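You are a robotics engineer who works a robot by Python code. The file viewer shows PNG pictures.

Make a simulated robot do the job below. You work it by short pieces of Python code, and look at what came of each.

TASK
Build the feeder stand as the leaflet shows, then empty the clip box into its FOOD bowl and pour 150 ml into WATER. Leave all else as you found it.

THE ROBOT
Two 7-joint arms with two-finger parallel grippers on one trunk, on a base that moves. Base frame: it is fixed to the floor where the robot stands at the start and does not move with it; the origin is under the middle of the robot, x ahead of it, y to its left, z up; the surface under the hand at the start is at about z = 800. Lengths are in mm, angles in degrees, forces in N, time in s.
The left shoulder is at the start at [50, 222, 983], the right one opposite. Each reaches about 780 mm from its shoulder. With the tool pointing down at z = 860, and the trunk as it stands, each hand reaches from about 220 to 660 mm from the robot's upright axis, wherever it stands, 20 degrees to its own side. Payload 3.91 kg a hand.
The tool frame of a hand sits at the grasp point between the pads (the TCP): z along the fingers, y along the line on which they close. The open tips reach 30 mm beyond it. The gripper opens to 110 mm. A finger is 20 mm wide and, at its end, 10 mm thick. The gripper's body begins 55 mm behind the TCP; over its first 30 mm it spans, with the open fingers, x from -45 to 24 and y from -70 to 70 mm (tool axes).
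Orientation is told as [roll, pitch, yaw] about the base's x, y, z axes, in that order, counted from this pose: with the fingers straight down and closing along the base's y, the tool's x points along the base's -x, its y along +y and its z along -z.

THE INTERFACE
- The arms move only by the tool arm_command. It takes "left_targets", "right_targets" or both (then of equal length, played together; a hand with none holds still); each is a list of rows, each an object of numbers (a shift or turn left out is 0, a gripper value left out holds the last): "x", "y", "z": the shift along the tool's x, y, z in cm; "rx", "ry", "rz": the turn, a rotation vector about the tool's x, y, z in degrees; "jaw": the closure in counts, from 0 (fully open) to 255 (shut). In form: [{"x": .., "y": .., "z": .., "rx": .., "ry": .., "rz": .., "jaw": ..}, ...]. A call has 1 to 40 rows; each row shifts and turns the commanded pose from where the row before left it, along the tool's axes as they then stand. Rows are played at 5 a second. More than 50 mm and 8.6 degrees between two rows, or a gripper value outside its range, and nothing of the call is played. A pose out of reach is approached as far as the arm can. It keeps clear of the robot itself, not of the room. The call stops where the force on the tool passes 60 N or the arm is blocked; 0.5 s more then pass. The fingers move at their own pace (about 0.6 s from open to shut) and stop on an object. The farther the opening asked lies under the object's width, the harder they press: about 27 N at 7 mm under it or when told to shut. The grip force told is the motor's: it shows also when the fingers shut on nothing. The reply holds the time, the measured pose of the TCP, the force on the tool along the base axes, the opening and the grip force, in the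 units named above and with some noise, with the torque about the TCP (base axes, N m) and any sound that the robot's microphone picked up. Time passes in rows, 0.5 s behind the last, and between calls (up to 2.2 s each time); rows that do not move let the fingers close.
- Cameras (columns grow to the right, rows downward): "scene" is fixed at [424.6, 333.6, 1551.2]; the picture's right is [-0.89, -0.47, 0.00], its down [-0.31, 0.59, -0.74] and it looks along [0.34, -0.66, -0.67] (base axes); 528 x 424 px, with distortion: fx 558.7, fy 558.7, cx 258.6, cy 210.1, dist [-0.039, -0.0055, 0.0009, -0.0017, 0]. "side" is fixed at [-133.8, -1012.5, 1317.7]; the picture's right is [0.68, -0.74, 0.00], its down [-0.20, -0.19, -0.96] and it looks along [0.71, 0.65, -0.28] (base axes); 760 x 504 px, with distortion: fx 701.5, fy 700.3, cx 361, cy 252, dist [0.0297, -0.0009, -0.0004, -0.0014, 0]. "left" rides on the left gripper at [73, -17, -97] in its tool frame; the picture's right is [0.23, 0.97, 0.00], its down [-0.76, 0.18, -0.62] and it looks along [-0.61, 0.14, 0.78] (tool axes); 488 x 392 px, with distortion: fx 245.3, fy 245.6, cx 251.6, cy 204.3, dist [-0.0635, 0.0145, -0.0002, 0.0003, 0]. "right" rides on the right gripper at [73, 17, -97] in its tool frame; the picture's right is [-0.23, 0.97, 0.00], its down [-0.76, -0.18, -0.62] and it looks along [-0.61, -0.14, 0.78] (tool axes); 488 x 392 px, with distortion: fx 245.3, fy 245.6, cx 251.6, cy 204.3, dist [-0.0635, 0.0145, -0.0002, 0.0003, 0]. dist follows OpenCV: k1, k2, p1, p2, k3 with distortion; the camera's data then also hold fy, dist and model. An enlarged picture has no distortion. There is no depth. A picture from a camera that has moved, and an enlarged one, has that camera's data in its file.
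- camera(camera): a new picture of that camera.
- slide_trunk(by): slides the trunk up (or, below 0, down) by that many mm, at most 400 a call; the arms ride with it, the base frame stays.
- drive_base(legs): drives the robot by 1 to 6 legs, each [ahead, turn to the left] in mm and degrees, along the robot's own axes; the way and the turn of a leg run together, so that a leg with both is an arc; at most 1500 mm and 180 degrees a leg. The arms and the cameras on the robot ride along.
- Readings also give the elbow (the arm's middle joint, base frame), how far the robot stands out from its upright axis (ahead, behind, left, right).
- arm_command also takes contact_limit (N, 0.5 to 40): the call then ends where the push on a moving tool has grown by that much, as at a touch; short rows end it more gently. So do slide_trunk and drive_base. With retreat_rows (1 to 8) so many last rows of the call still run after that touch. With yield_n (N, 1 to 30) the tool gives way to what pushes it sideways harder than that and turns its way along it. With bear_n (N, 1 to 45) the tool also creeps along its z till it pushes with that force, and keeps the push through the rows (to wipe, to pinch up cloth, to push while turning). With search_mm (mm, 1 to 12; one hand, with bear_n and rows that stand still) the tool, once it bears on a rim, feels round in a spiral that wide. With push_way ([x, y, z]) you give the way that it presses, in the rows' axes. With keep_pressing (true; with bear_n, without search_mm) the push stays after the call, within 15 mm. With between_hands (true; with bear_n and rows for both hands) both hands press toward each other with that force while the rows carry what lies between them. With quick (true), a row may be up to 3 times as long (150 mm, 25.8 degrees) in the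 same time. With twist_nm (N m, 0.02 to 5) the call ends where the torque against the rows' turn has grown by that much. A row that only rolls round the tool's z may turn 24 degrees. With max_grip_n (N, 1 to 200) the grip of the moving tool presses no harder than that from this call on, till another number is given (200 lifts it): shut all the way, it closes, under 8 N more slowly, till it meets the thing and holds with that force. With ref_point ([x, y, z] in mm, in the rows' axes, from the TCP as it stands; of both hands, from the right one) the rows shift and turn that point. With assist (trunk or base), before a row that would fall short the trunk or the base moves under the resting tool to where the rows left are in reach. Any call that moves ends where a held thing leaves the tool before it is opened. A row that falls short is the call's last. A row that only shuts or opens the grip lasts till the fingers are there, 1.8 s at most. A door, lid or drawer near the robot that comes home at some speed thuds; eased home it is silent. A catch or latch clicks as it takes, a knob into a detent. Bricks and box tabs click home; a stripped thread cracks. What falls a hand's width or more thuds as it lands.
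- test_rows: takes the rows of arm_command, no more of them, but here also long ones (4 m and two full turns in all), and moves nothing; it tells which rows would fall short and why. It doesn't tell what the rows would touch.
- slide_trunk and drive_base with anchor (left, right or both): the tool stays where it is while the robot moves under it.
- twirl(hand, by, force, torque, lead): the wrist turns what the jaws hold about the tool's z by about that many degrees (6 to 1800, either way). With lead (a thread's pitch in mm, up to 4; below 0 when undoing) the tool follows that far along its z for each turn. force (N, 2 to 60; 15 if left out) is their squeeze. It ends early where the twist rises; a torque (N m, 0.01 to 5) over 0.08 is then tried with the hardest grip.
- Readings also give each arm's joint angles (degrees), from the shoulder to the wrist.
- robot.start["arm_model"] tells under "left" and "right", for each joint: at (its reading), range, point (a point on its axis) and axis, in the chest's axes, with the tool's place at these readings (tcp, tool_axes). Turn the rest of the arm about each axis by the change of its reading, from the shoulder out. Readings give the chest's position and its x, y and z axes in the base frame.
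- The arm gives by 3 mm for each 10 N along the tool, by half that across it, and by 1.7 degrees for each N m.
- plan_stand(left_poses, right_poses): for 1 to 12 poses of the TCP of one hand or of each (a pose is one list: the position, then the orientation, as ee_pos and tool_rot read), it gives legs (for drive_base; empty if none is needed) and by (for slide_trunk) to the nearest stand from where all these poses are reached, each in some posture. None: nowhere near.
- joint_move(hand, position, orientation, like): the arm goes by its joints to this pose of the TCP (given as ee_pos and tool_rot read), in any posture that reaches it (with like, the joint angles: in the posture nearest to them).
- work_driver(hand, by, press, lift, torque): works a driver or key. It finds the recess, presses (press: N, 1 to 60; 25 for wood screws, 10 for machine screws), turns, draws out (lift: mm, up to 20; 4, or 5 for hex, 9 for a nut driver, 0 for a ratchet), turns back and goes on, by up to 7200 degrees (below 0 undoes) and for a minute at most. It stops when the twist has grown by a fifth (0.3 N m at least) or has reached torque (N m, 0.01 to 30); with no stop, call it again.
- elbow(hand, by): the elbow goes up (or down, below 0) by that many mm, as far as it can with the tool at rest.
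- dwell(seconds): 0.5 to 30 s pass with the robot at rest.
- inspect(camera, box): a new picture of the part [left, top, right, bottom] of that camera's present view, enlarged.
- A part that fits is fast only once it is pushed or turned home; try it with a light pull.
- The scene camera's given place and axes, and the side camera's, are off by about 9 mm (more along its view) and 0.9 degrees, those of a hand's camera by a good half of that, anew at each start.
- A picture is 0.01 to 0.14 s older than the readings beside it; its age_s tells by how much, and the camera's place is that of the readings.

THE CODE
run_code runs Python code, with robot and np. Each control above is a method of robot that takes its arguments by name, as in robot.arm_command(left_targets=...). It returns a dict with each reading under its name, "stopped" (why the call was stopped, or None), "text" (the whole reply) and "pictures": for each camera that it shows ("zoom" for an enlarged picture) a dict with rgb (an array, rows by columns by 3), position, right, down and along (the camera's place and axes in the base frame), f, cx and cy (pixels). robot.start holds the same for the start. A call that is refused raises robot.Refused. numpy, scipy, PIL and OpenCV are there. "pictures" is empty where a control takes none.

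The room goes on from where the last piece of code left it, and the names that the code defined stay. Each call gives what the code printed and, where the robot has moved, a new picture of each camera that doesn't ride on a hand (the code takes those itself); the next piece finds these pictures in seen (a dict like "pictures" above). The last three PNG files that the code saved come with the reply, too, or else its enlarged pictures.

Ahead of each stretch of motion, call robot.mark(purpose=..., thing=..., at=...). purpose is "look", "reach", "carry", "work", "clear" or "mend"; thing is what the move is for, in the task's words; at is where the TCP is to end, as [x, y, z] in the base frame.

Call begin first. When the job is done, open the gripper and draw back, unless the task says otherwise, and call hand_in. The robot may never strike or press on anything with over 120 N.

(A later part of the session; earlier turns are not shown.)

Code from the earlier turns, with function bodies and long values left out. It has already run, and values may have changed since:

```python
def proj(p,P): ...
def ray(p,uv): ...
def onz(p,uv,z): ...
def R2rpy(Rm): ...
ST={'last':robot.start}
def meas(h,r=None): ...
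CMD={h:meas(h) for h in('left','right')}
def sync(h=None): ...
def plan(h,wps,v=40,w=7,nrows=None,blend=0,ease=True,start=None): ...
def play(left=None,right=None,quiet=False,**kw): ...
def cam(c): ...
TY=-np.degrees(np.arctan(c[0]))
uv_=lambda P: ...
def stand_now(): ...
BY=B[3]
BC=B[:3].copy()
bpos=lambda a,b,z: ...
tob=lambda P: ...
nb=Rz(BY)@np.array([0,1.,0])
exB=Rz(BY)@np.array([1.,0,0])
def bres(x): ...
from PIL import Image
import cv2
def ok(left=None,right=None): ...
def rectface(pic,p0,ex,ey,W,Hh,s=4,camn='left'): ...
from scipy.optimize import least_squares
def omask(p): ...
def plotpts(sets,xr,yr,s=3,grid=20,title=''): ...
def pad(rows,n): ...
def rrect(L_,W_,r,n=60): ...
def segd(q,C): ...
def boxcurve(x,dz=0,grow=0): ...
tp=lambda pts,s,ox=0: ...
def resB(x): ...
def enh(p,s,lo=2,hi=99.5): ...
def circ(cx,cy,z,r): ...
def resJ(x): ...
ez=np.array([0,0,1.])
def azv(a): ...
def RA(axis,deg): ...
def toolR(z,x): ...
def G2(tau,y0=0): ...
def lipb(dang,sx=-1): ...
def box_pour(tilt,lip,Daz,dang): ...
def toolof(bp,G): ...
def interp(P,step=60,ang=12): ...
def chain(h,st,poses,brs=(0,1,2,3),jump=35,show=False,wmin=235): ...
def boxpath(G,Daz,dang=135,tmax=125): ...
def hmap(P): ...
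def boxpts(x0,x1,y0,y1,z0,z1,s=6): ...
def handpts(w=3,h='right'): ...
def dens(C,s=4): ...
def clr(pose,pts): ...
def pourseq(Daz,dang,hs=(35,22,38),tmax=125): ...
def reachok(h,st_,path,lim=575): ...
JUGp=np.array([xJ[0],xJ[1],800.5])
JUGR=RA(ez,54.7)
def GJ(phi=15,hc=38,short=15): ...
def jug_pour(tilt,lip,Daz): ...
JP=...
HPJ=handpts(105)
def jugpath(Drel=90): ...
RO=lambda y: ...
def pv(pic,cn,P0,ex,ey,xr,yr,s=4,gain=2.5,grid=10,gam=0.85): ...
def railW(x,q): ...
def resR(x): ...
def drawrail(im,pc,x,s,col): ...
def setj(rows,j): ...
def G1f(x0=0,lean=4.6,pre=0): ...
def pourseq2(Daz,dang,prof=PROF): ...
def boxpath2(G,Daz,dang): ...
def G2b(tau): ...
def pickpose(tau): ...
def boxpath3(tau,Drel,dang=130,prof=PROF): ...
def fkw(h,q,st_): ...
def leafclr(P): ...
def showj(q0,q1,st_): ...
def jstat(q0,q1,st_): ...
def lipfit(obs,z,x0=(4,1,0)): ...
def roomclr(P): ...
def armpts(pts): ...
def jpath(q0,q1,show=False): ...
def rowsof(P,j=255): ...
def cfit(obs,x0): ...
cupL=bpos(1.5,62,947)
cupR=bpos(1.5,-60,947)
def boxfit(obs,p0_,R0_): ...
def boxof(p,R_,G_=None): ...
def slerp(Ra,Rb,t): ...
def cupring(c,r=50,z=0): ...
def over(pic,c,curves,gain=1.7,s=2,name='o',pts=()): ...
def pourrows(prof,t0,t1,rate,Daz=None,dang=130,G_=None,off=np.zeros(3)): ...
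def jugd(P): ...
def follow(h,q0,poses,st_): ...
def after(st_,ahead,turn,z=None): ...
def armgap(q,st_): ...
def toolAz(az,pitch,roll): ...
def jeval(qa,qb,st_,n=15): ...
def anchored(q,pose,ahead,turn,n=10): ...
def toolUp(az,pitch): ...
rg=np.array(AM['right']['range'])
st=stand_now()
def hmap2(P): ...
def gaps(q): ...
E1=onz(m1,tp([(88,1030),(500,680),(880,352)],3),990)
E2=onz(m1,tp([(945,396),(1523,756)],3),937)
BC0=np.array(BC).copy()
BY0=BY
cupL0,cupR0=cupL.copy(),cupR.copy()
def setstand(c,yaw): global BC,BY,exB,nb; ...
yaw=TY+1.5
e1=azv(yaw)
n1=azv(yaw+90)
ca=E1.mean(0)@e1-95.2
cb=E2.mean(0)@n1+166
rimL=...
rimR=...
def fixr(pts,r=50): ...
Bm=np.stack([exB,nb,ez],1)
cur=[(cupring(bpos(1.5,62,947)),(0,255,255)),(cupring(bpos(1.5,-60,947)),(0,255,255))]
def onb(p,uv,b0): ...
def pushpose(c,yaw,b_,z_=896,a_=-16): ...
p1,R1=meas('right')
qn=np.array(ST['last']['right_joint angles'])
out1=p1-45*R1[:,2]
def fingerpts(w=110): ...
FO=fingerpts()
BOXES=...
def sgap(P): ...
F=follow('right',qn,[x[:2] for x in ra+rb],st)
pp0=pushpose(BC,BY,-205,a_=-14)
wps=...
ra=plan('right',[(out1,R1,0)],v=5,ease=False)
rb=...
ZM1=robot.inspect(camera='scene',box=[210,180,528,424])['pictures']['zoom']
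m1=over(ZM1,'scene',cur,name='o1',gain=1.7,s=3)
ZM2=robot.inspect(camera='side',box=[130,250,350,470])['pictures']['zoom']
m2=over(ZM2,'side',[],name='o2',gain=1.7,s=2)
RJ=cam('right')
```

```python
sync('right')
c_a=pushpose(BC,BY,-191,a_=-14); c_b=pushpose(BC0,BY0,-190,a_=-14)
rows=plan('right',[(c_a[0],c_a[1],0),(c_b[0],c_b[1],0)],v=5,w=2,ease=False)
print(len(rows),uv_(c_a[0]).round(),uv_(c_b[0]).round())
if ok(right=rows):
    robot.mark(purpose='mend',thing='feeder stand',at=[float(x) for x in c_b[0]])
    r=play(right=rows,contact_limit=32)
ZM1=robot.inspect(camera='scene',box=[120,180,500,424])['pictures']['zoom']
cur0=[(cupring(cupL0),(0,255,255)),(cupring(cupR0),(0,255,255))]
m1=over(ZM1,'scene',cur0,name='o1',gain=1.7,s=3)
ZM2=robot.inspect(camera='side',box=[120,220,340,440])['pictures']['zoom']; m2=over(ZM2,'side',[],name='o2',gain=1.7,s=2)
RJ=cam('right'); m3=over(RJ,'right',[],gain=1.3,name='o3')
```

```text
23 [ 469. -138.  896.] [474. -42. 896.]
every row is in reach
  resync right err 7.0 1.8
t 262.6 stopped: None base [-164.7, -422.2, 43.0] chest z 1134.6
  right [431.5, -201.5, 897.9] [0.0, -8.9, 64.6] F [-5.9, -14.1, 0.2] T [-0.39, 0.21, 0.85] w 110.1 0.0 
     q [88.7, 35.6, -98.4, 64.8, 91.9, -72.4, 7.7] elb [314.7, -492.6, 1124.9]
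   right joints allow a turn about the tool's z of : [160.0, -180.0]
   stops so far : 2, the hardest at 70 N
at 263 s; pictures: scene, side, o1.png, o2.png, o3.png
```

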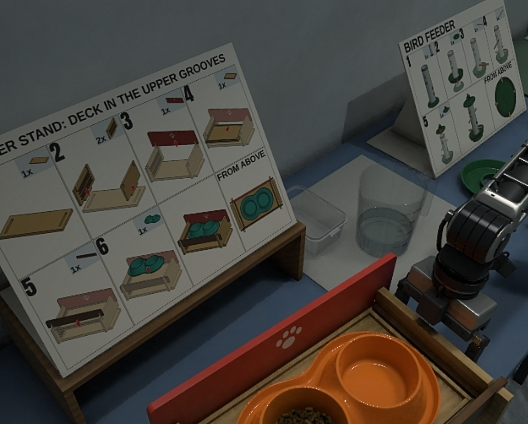

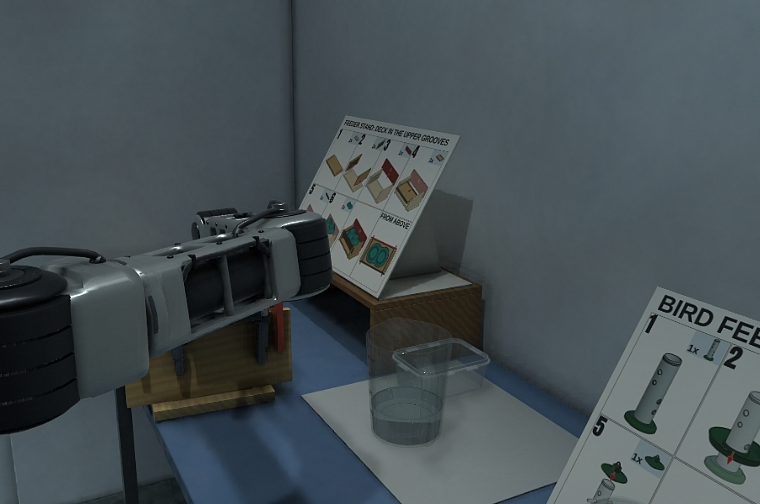

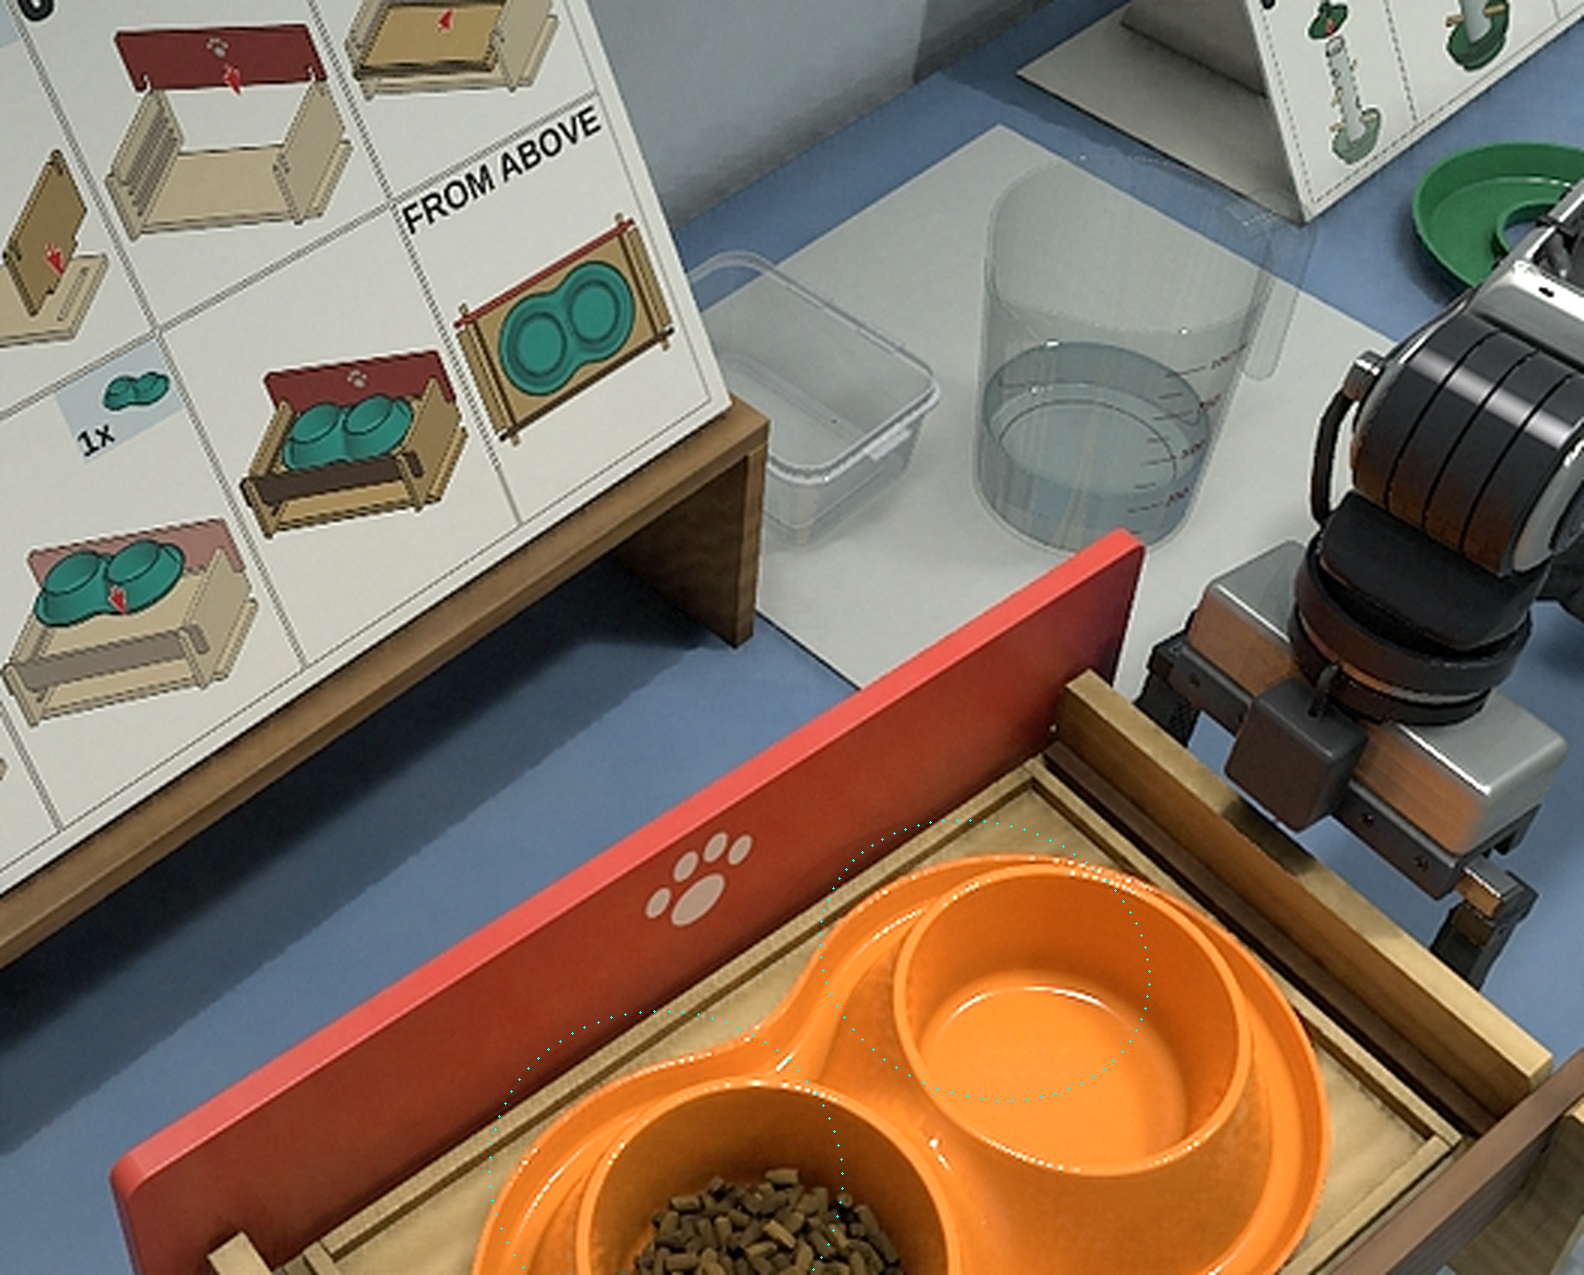

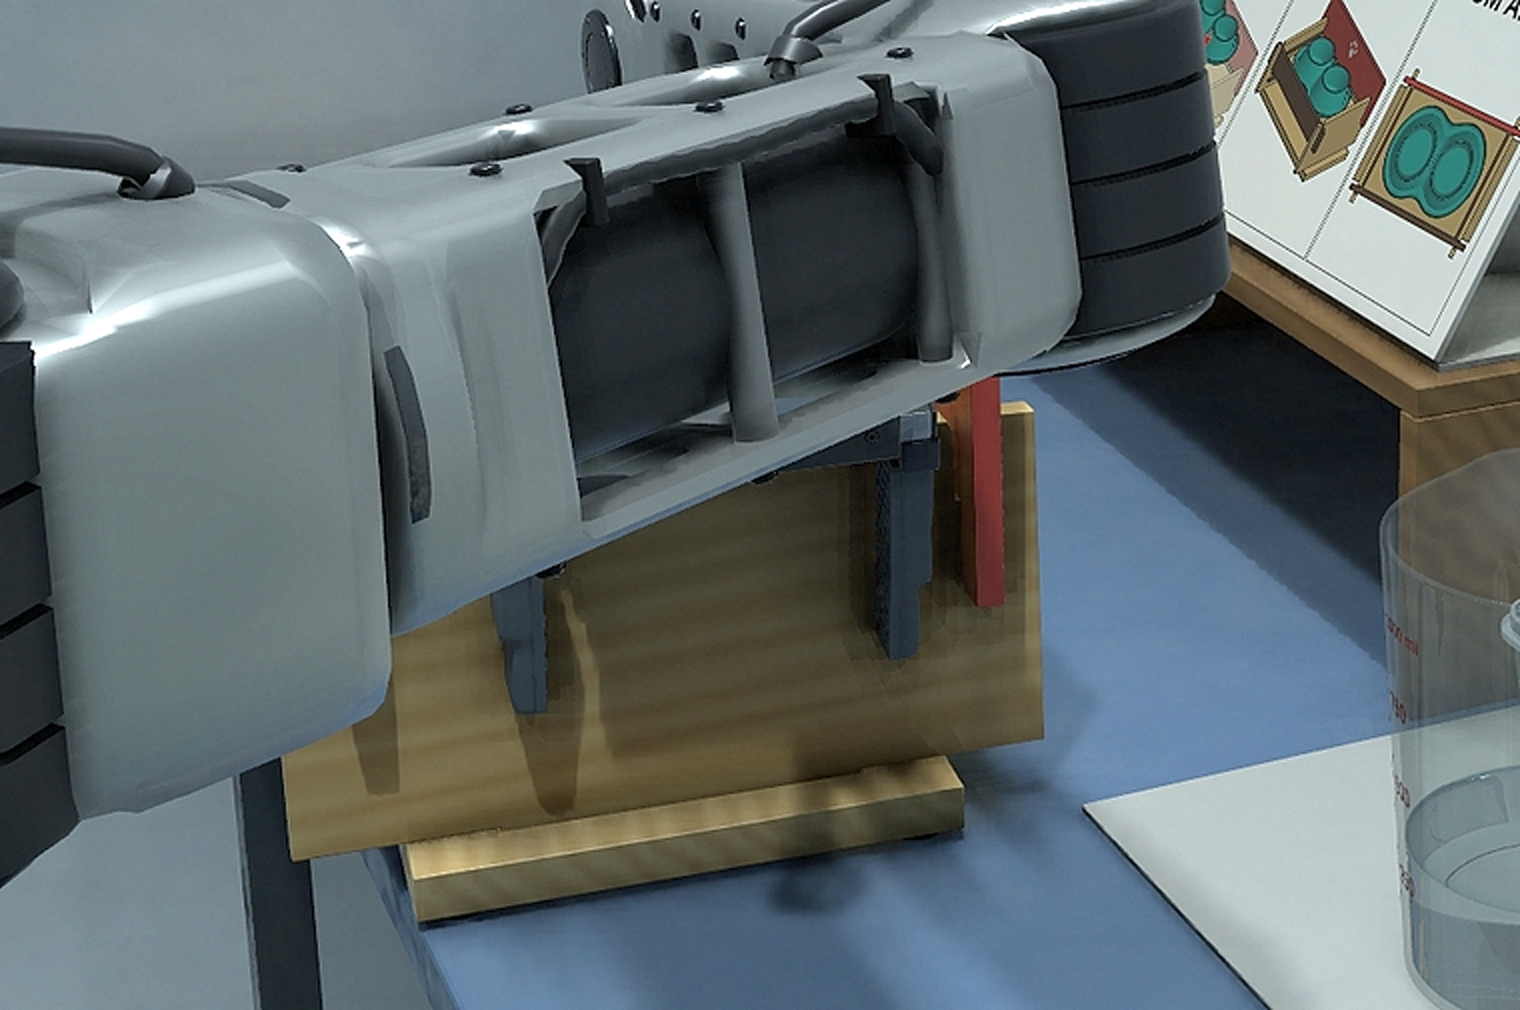

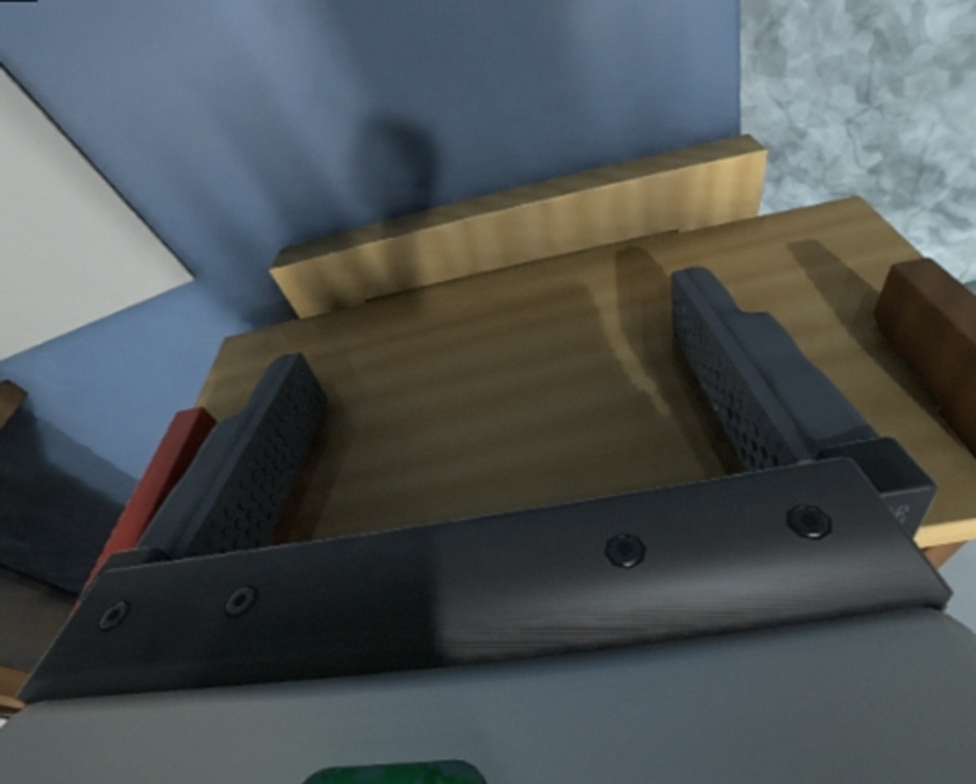

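```python
E1=onz(m1,tp([(150,1170),(600,895),(1135,548)],3),990); print('back edge',[uv_(x).round(1) for x in E1],np.degrees(np.arctan2(*(E1[0]-E1[2])[[1,0]]))-90-TY)
E2=onz(m1,tp([(1068,683),(1533,1084)],3),937); print('side edge',[uv_(x).round(1) for x in E2],np.degrees(np.arctan2(*(E2[0]-E2[1])[[1,0]]))-TY)
E4=onz(m2,tp([(419,921),(962,828)],2),799.5); print('base bottom',[uv_(x).round(1) for x in E4],np.degrees(np.arctan2(*(E4[1]-E4[0])[[1,0]]))-TY)
E5=onz(m3,tp([(750,134),(283,249)],2),799.5); print('base bottom (hand)',[uv_(x).round(1) for x in E5]); print('table edge (hand)',[uv_(x).round(1) for x in onz(m3,tp([(740,10),(741,130)],2),799.5)])
yaw=TY+np.mean([np.degrees(np.arctan2(*(E1[0]-E1[2])[[1,0]]))-90-TY-0.5,np.degrees(np.arctan2(*(E4[1]-E4[0])[[1,0]]))-TY]); e1=azv(yaw); n1=azv(yaw+90)
setstand((E1.mean(0)@e1-95.2)*e1+(E2.mean(0)@n1+166)*n1,yaw); print(uv_(BC).round(1),BY-TY,'was',uv_(BC0).round(1),BY0-TY)
print([uv_(bpos(a,b,800)).round() for a in (-90,90) for b in (-198,198)])
print((tob(meas('right')[0])+[0,0,817.4]).round(1))
```

```text
back edge [array([597.9, 324. , 990. ]), array([580., 178., 990.]), array([558.5, -49.6, 990. ])] -6.02582894986131
side edge [array([560. , -27.4, 937. ]), array([369.5,  -5.1, 937. ])] -6.676761813657457
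base bottom [array([373.8, -41.6, 799.5]), array([551.4, -61.9, 799.5])] -6.506657500138985
base bottom (hand) [array([373.5, -47.4, 799.5]), array([552.3, -66.4, 799.5])]
table edge (hand) [array([376.8, -86. , 799.5]), array([376.6, -49.9, 799.5])]
[482.7 148.8 817.4] -6.516243225000149 was [513.1 144.8 817.4] -7.613620745493552
[array([371., -38., 800.]), array([416., 356., 800.]), array([550., -58., 800.]), array([595., 335., 800.])]
[[  13.5 -196.9  897.9]]
at 263 s; pictures: none, as the robot has not moved
```

```python
p1,R1=CMD['right']; cen=bpos(0,85,897)
pA_=p1-4*nb; pB_=pA_+14*exB
def rotabout(p,R_,c,ang): Rr=RA(ez,ang); return c+Rr@(p-c),Rr@R_
wps=[(pA_,R1,0),(pB_,R1,0)]+[(*rotabout(pB_,R1,cen,a_),0) for a_ in (2,4,6)]
rows=plan('right',wps,v=5,w=2,ease=False); print(len(rows),uv_(rows[-1][0]).round())
if ok(right=rows):
    robot.mark(purpose='mend',thing='feeder stand',at=[float(x) for x in rows[-1][0]])
    r=play(right=rows,contact_limit=28)
ZM1=robot.inspect(camera='scene',box=[120,180,500,424])['pictures']['zoom']
m1=over(ZM1,'scene',cur0,name='o1',gain=1.7,s=3)
ZM2=robot.inspect(camera='side',box=[120,220,340,440])['pictures']['zoom']; m2=over(ZM2,'side',[],name='o2',gain=1.7,s=2)
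RJ=cam('right'); m3=over(RJ,'right',[],gain=1.3,name='o3')
```

```text
10 [517. -53. 898.]
every row is in reach
t 265.2 stopped: None base [-164.7, -422.1, 43.1] chest z 1131.2
  right [470.5, -217.0, 898.8] [-0.3, -10.0, 68.9] F [-8.0, -1.8, 1.3] T [-0.29, -0.12, -0.24] w 108.7 0.1 
     q [89.6, 35.7, -99.8, 56.8, 96.0, -71.5, -5.3] elb [313.3, -494.4, 1129.0]
   right joints allow a turn about the tool's z of : [180.0, -160.0]
   stops so far : 2, the hardest at 70 N
at 265 s; pictures: scene, side, o1.png, o2.png, o3.png
```

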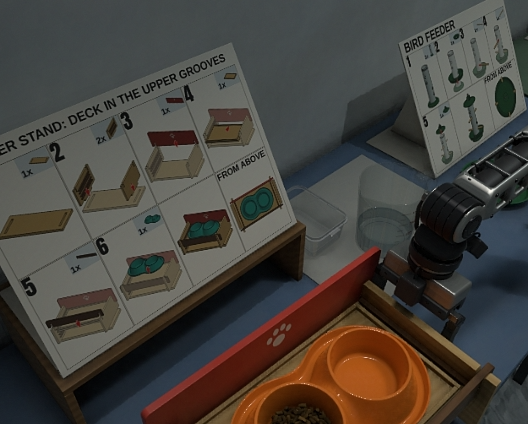

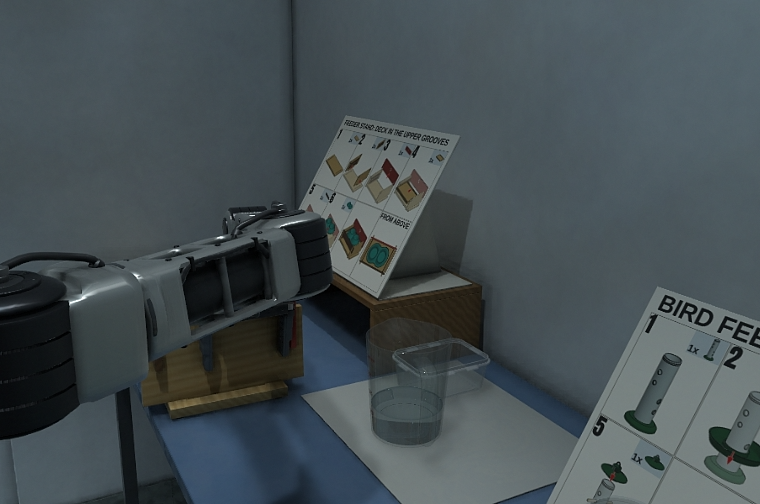

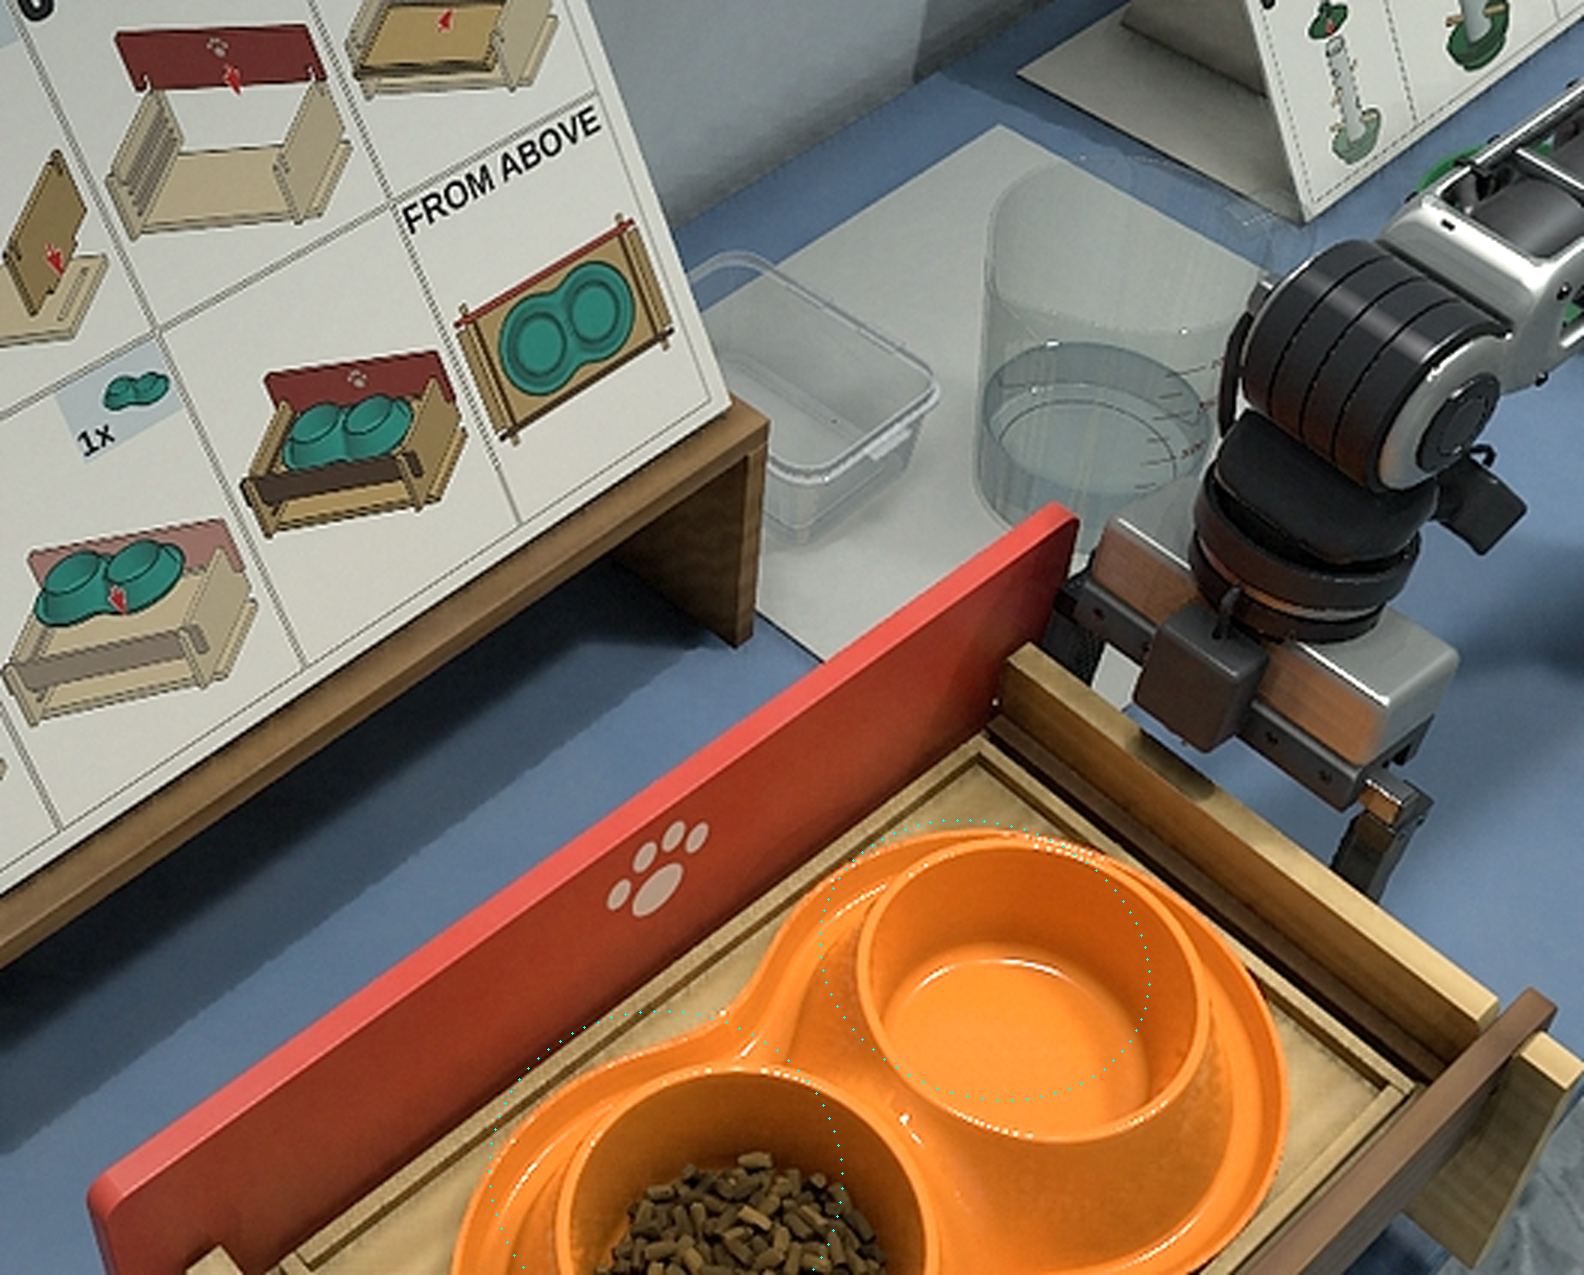

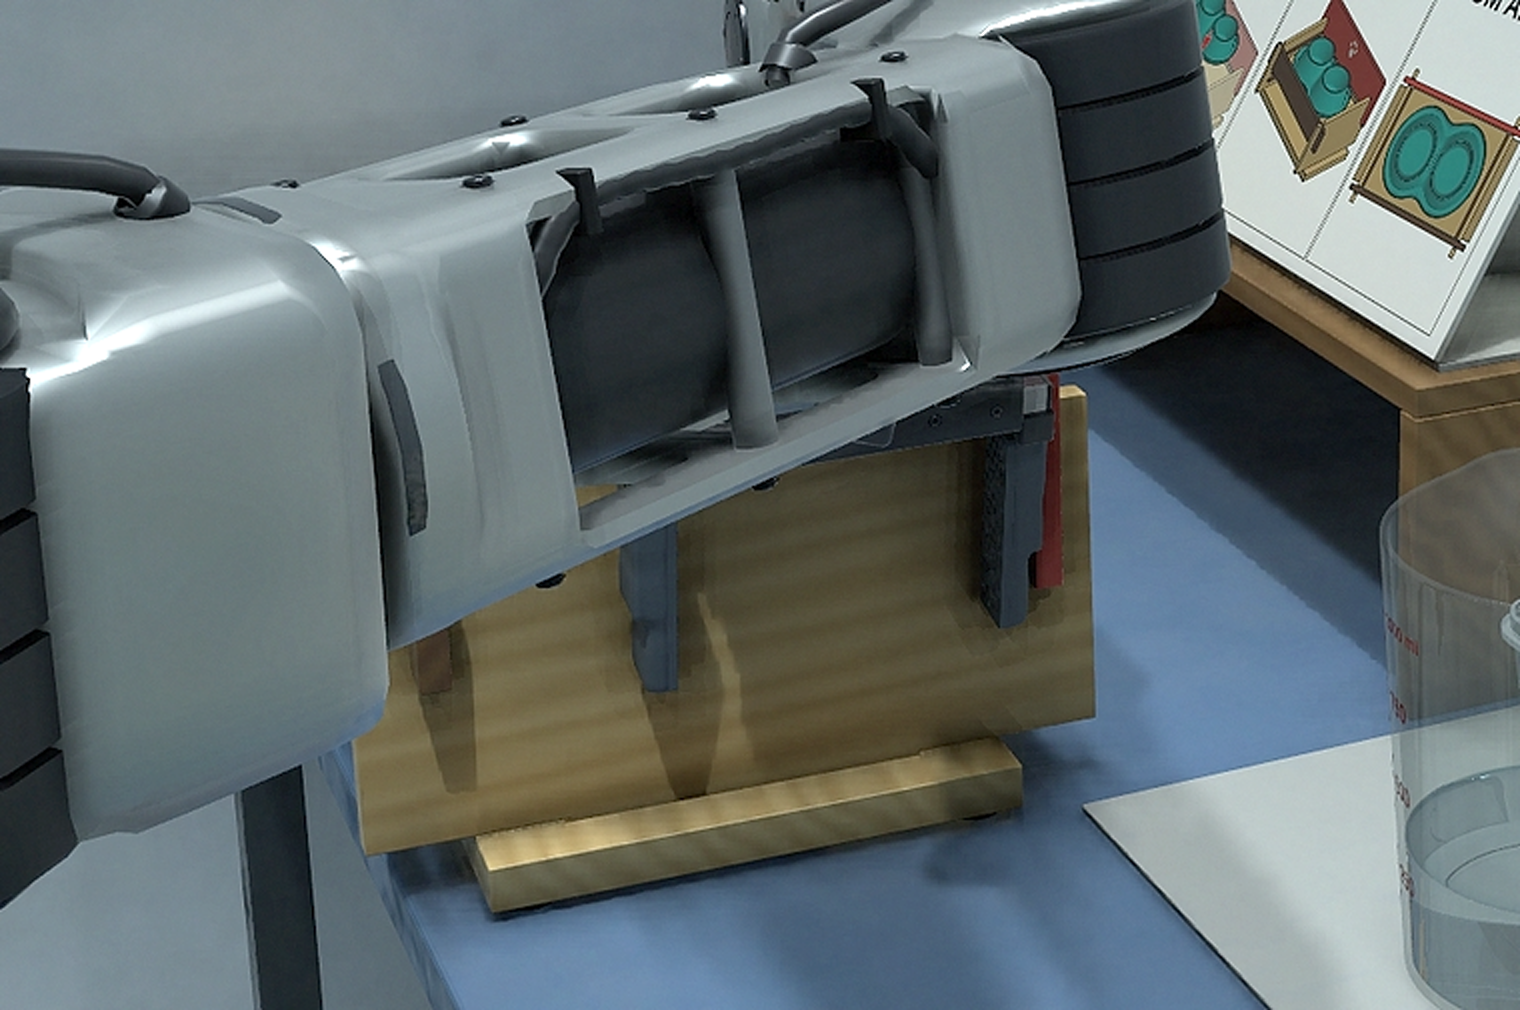

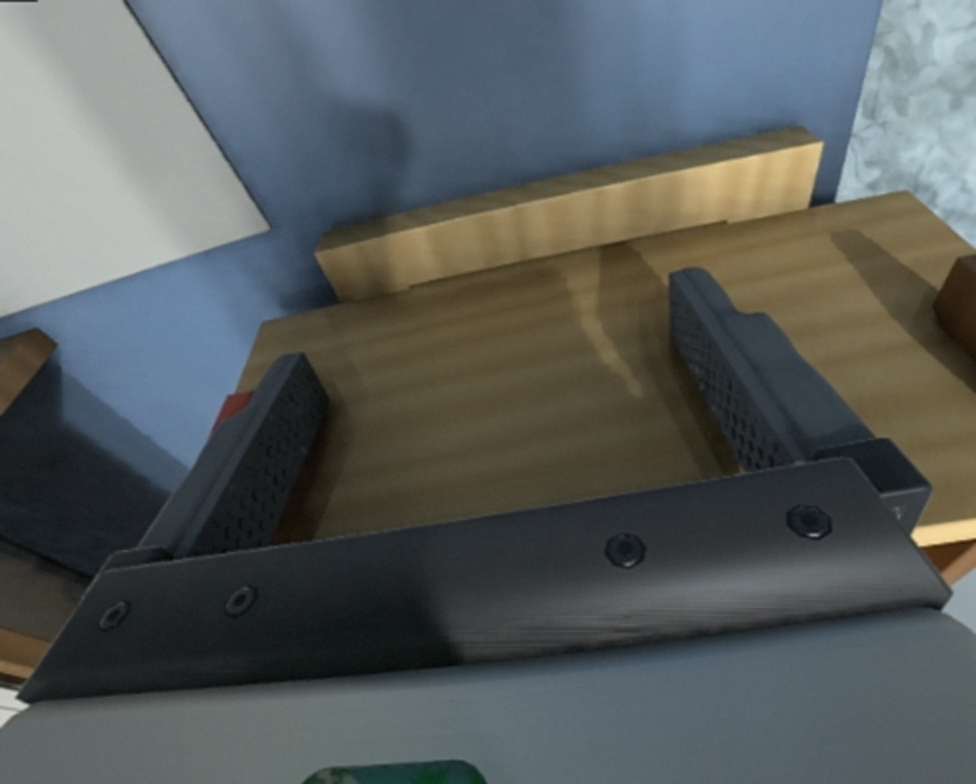

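```python
E1=onz(m1,tp([(125,1195),(600,852),(1070,521)],3),990); ya=np.degrees(np.arctan2(*(E1[0]-E1[2])[[1,0]]))-90-TY; print('back edge',[uv_(x).round(1) for x in E1],ya)
E2=onz(m1,tp([(1007,656),(1480,1022)],3),937); print('side edge',[uv_(x).round(1) for x in E2],np.degrees(np.arctan2(*(E2[0]-E2[1])[[1,0]]))-TY)
E4=onz(m2,tp([(494,912),(1022,807)],2),802); yb=np.degrees(np.arctan2(*(E4[1]-E4[0])[[1,0]]))-TY; print('base bottom',[uv_(x).round(1) for x in E4],yb)
yaw=TY+np.mean([ya-0.5,yb]); e1=azv(yaw); n1=azv(yaw+90)
setstand((E1.mean(0)@e1-95.2)*e1+(E2.mean(0)@n1+166)*n1,yaw); print(uv_(BC).round(1),BY-TY,[uv_(bpos(a,b,800)).round() for a in (-90,90) for b in (-198,198)])
cupL=bpos(1.5,59,947); cupR=bpos(1.5,-62,947)
st=stand_now(); qn=np.array(ST['last']['right_joint angles'])
def GJ2(phi=15,hc=38,short=15,psi=0):
    z=RA(ez,psi)@np.array([0,-np.cos(np.radians(phi)),-np.sin(np.radians(phi))]); return (np.array([0,0,hc])-short*z,toolR(z,ez))
def jpath2(G_,Drel,hs=(60,45)):
    D=azv(BY+Drel); g0=toolof((JUGp,JUGR),G_)
    return [(g0[0]-100*g0[1][:,2],g0[1]),g0,(g0[0]+[0,0,150],g0[1])]+[toolof(b,G_) for b in [jug_pour(15,cupR-90*D+[0,0,165],BY+Drel),jug_pour(45,cupR-35*D+[0,0,100],BY+Drel),jug_pour(64,cupR-22*D+[0,0,hs[0]],BY+Drel),jug_pour(78,cupR-22*D+[0,0,hs[1]],BY+Drel)]]
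p1,R1=meas('right')
for psi,phi,Drel in [(0,15,100),(20,15,100),(20,25,100),(20,15,90)]:
    G_=GJ2(phi,38,15,psi); P_=jpath2(G_,Drel)
    keys=[(p1,R1),(p1-60*nb-10*exB,R1)]+P_
    q=qn; print(psi,phi,Drel,'hand clr',[int(clr(b,HPJ)) for b in P_[-3:]],'jug',[int(clr(boxof(*b,G_),JP)) for b in P_[-3:]])
    for k0,k1 in zip(keys[:-1],keys[1:]):
        q,pts=follow('right',q,interp([k0,k1],35,7),st)[-1]; print('    ',q.round(),uv_(pts[3]).round(),np.minimum(q-rg[:,0],rg[:,1]-q).min().round())
```

```text
back edge [array([596.6, 332.9, 990. ]), array([591. , 167.5, 990. ]), array([581.3, -43.7, 990. ])] -2.3251039925611288
side edge [array([582.2, -21.5, 937. ]), array([391.4, -12.3, 937. ])] -2.7608171739528764
base bottom [array([395.6, -51.3, 802. ]), array([573.5, -61.5, 802. ])] -3.276550729218318
[494.1 148.9 817.4] -3.0508273608897234 [array([394., -44., 800.]), array([415., 351., 800.]), array([573., -54., 800.]), array([595., 342., 800.])]
0 15 100 hand clr [29, 19, 28] jug [49, 41, 47]
     [  92.   49. -102.   78.   93.  -70.    3.] [ 485. -427. 1134.] 45.0
     [  94.   29. -143.   82.   50.  -98.  -33.] [ 442. -340. 1133.] 4.0
     [  89.   34. -146.   68.   45.  -84.  -39.] [ 456. -362. 1110.] 1.0
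     [ 114.   42. -148.   85.   46.  -91.  -51.] [ 469. -412. 1208.] -1.0
     [ 117.   21. -139.   95.   53.  -99.  -64.] [ 403. -327. 1244.] 8.0
     [ 112.   10. -143.   80.   60.  -99.  -94.] [ 366. -286. 1228.] 4.0
     [ 110.    5. -146.   73.   63. -100. -113.] [ 345. -268. 1217.] 1.0
     [ 110.    2. -149.   69.   64. -101. -128.] [ 332. -260. 1217.] -2.0
20 15 100 hand clr [32, 26, 52] jug [49, 41, 47]
     [  92.   49. -102.   78.   93.  -70.    3.] [ 485. -427. 1134.] 45.0
     [ 100.   42. -151.  105.   26.  -95.  -30.] [ 475. -401. 1152.] -4.0
     [  95.   43. -152.   84.   23.  -77.  -33.] [ 478. -406. 1132.] -5.0
     [ 123.   53. -156.  101.   28.  -80.  -52.] [ 482. -474. 1219.] -9.0
     [ 125.   31. -144.  110.   42.  -82.  -67.] [ 430. -383. 1268.] 3.0
     [ 123.   19. -144.   94.   61.  -82.  -99.] [ 391. -333. 1272.] 3.0
     [ 120.   12. -144.   83.   70.  -85. -121.] [ 367. -305. 1263.] 3.0
     [ 118.    8. -145.   75.   75.  -89. -138.] [ 349. -288. 1257.] 2.0
20 25 100 hand clr [33, 24, 47] jug [49, 41, 47]
     [  92.   49. -102.   78.   93.  -70.    3.] [ 485. -427. 1134.] 45.0
     [ 104.   52. -143.  109.   28.  -88.  -43.] [ 489. -450. 1163.] 4.0
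     [  97.   51. -144.   87.   26.  -70.  -45.] [ 488. -441. 1138.] 3.0
     [ 122.   60. -144.  100.   34.  -77.  -66.] [ 489. -505. 1202.] 3.0
     [ 122.   36. -134.  106.   50.  -83.  -79.] [ 445. -397. 1253.] 13.0
     [ 118.   21. -135.   86.   67.  -88. -109.] [ 401. -330. 1252.] 12.0
     [ 114.   12. -137.   72.   73.  -94. -129.] [ 370. -293. 1237.] 10.0
     [ 111.    6. -139.   61.   76.  -99. -146.] [ 347. -271. 1225.] 8.0
20 15 90 hand clr [32, 26, 45] jug [52, 41, 47]
     [  92.   49. -102.   78.   93.  -70.    3.] [ 485. -427. 1134.] 45.0
     [ 100.   42. -151.  105.   26.  -95.  -30.] [ 475. -401. 1152.] -4.0
     [  95.   43. -152.   84.   23.  -77.  -33.] [ 478. -406. 1132.] -5.0
     [ 123.   53. -156.  101.   28.  -80.  -52.] [ 482. -474. 1219.] -9.0
     [ 121.   24. -137.  105.   52.  -94.  -63.] [ 409. -346. 1261.] 10.0
     [ 118.   15. -137.   87.   67.  -94.  -98.] [ 377. -308. 1254.] 10.0
     [ 115.    9. -138.   75.   74.  -97. -120.] [ 355. -284. 1241.] 9.0
     [ 113.    4. -139.   64.   77. -101. -138.] [ 337. -269. 1232.] 8.0
at 265 s; pictures: none, as the robot has not moved
```

```python
ZC0=robot.inspect(camera='scene',box=[310,320,424,411])['pictures']['zoom']; mc0=over(ZC0,'scene',[],name='o1',gain=1.35,s=3)
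im=ZC0['rgb'].astype(float); gch=im[...,1]; gg=np.clip((gch-np.percentile(gch,5))/(np.percentile(gch,97)-np.percentile(gch,5)),0,1)
Image.fromarray((cv2.resize(gg,None,fx=3,fy=3,interpolation=cv2.INTER_CUBIC).clip(0,1)*255).astype('uint8')).save('/tmp/o2.png')
```

```text
at 265 s; pictures: o1.png, o2.png
```

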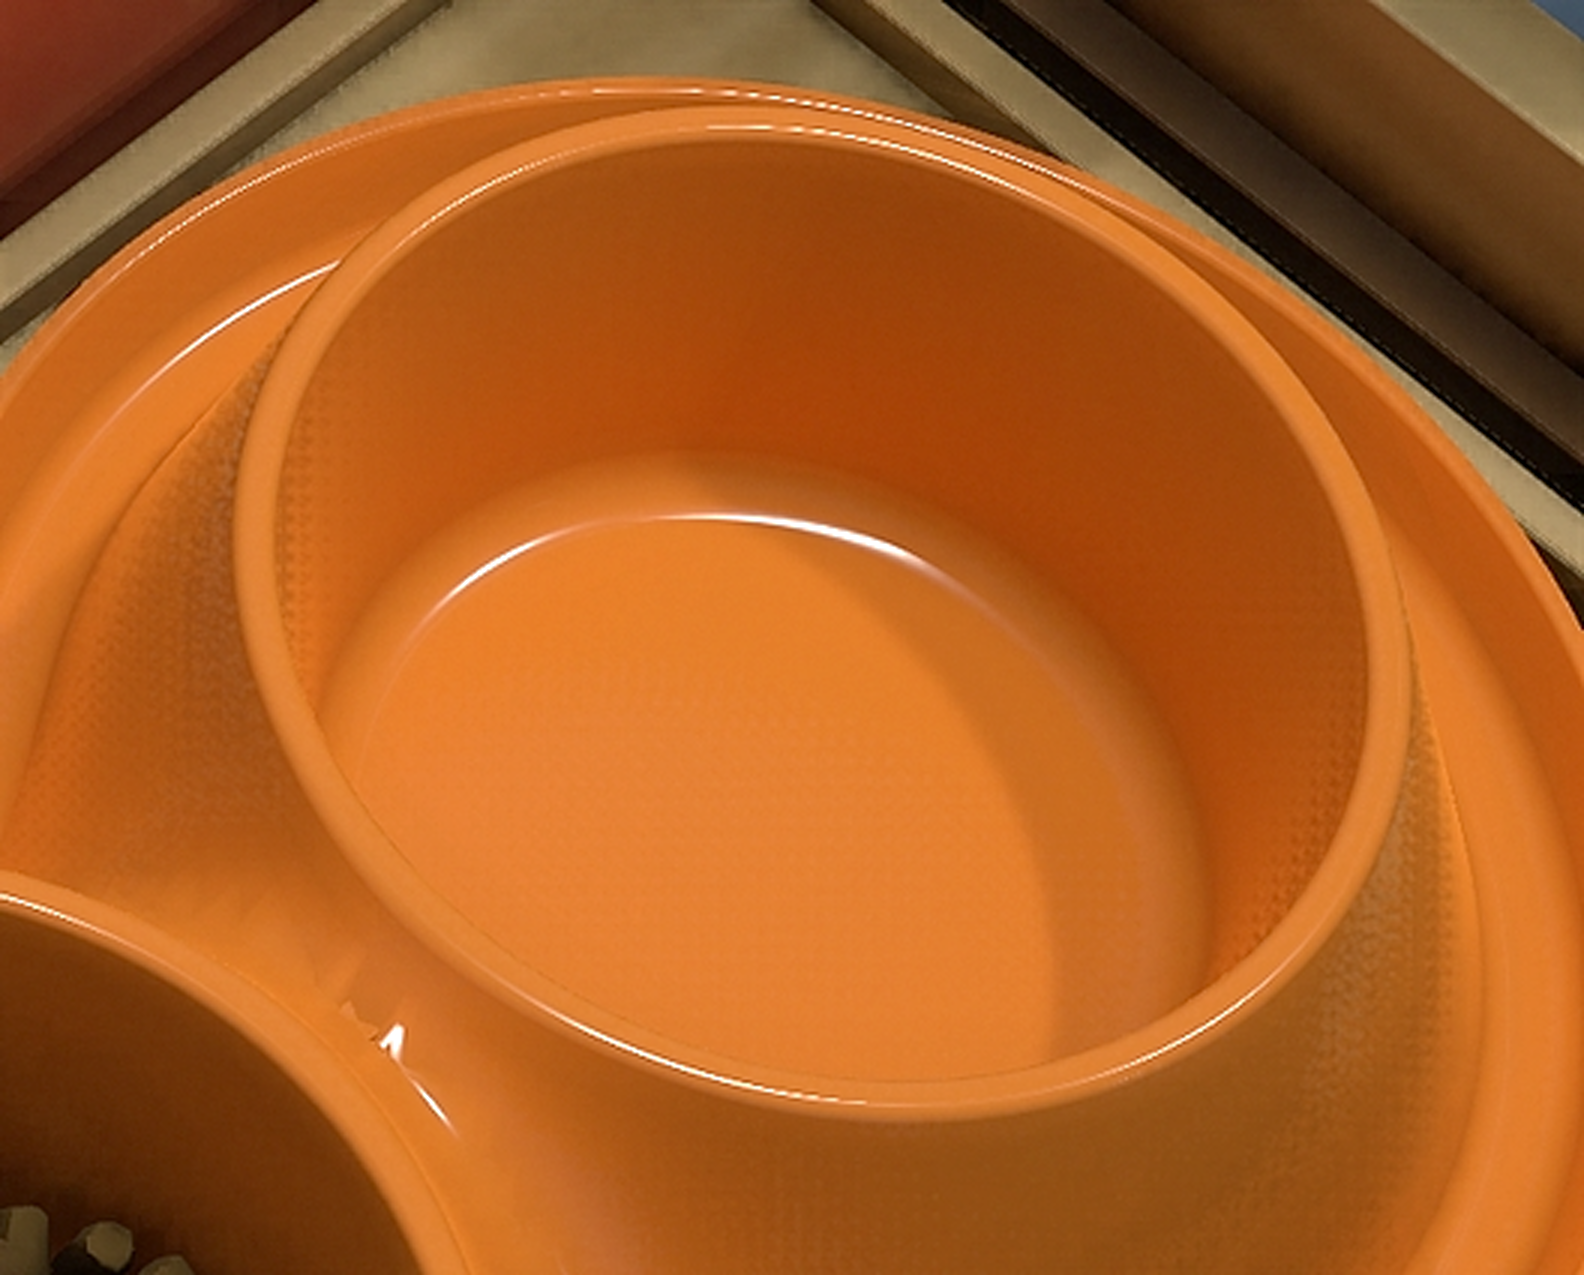

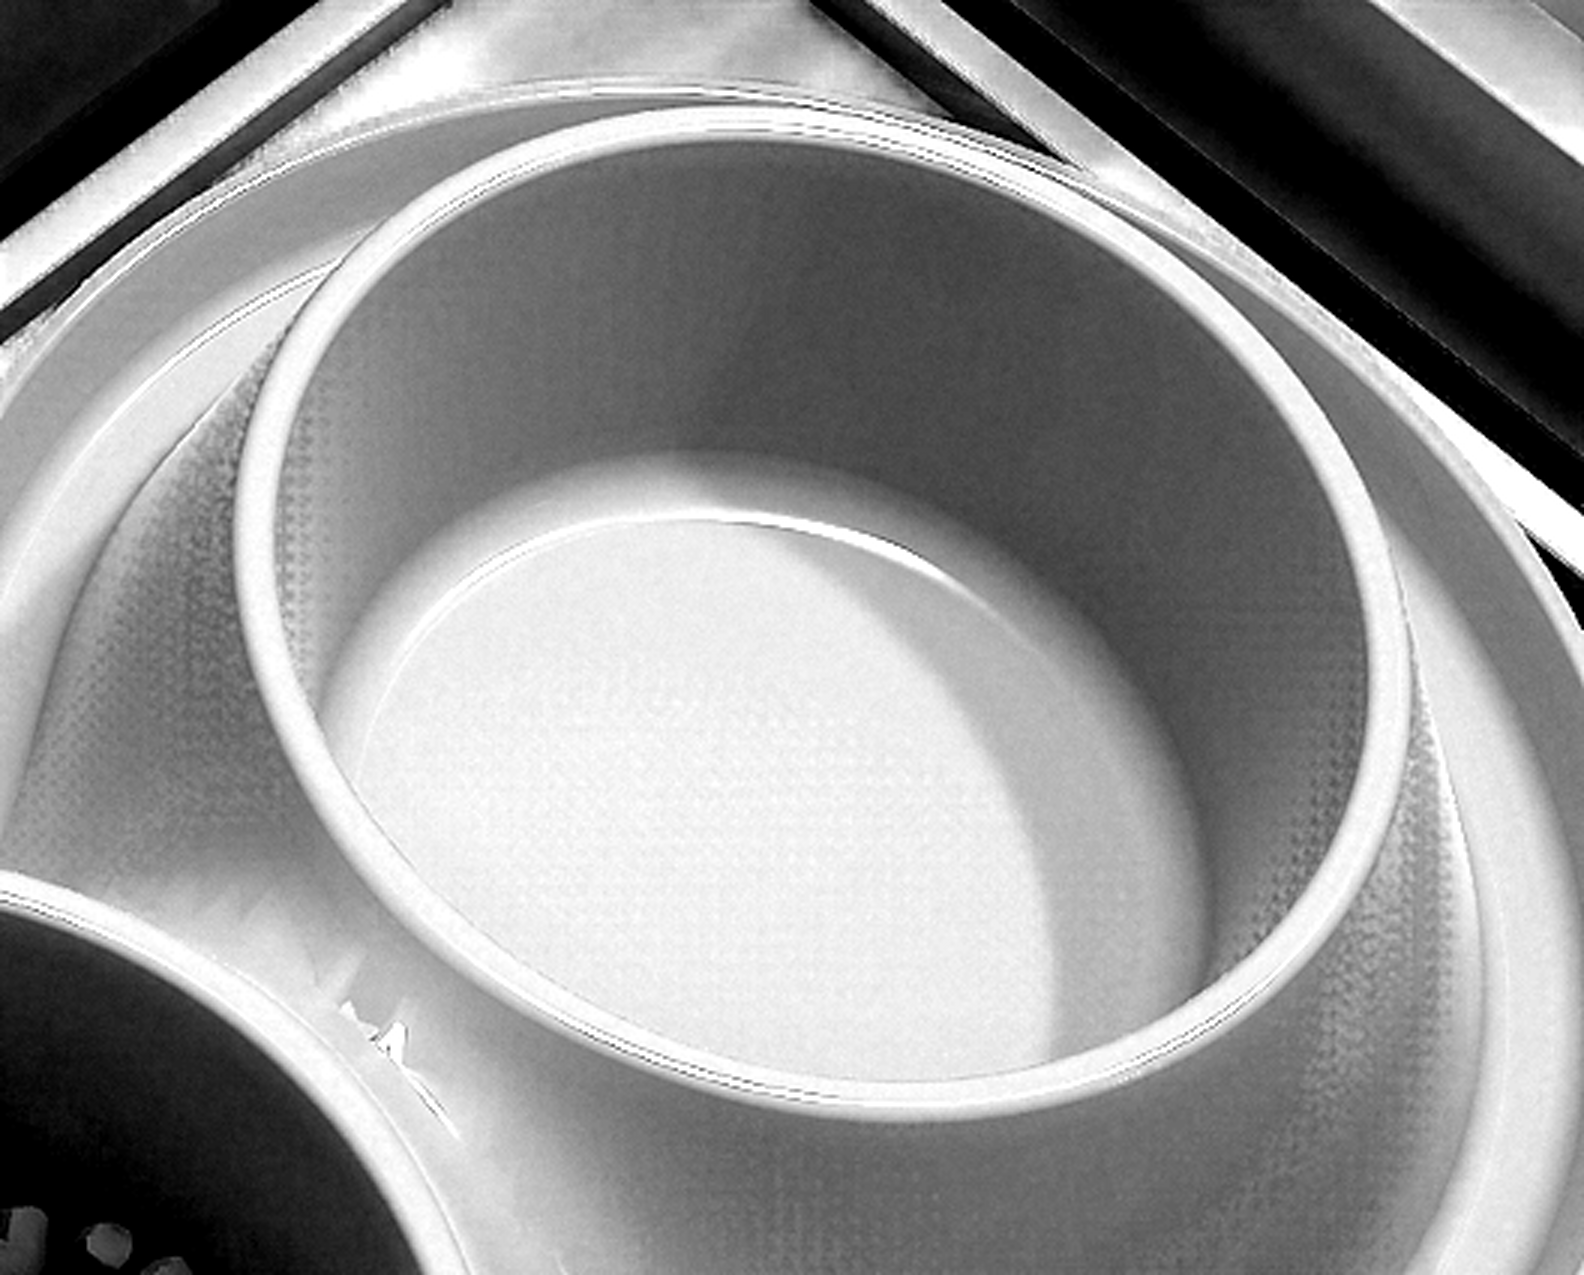

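```python
def fitc(pc,pts,x0,fixz=None,fixc=None):
    def par(x):
        return (x[0],x[1],fixz,x[2]) if fixc is None else (fixc[0],fixc[1],x[0],x[1])
    def res(x):
        a,b,z,r_=par(x); t=np.linspace(0,2*np.pi,361); C=np.stack([a+r_*np.cos(t),b+r_*np.sin(t),z+0*t],1); cc=proj(pc,C)
        s=np.linalg.norm(pc['position']-C[0])/pc['f']; return np.array([segd(q,cc)*s for q in pts])
    s=least_squares(res,x0); return np.array(par(s.x)),np.sqrt(np.mean(s.fun**2))
rim_in=tp([(750,141),(560,168),(400,258),(305,395),(276,550),(305,690),(400,850),(540,985),(720,1060),(900,1080),(1100,1045),(1250,960),(1345,820),(1367,670),(1330,490),(1220,335),(1060,210),(900,156)],3)
cr,e=fitc(mc0,rim_in,[cupR[0],cupR[1],50],fixz=946.3); print(cr.round(2),e.round(2),tob(np.r_[cr[:2],0]).round(1))
fil=tp([(690,452),(540,478),(420,555),(335,665),(850,470),(1000,548),(1120,660),(1190,790),(1213,920)],3)
hil=tp([(700,517),(600,522),(490,565),(420,625),(375,710),(800,524),(900,555),(990,607),(1070,690),(1130,790),(1152,900)],3)
for pts in (fil,hil): c_,e=fitc(mc0,pts,[905,42],fixc=cr[:2]); print(c_.round(2),e.round(2))
cupR=np.r_[cr[:2],947]
```

```text
[489.5 -83.6 946.3  49.5] 0.36 [[  -0.8  -67.  -817.4]]
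[489.5 -83.6 904.7  42.2] 0.33
[489.5 -83.6 901.   37.9] 0.45
at 265 s; pictures: none, as the robot has not moved
```

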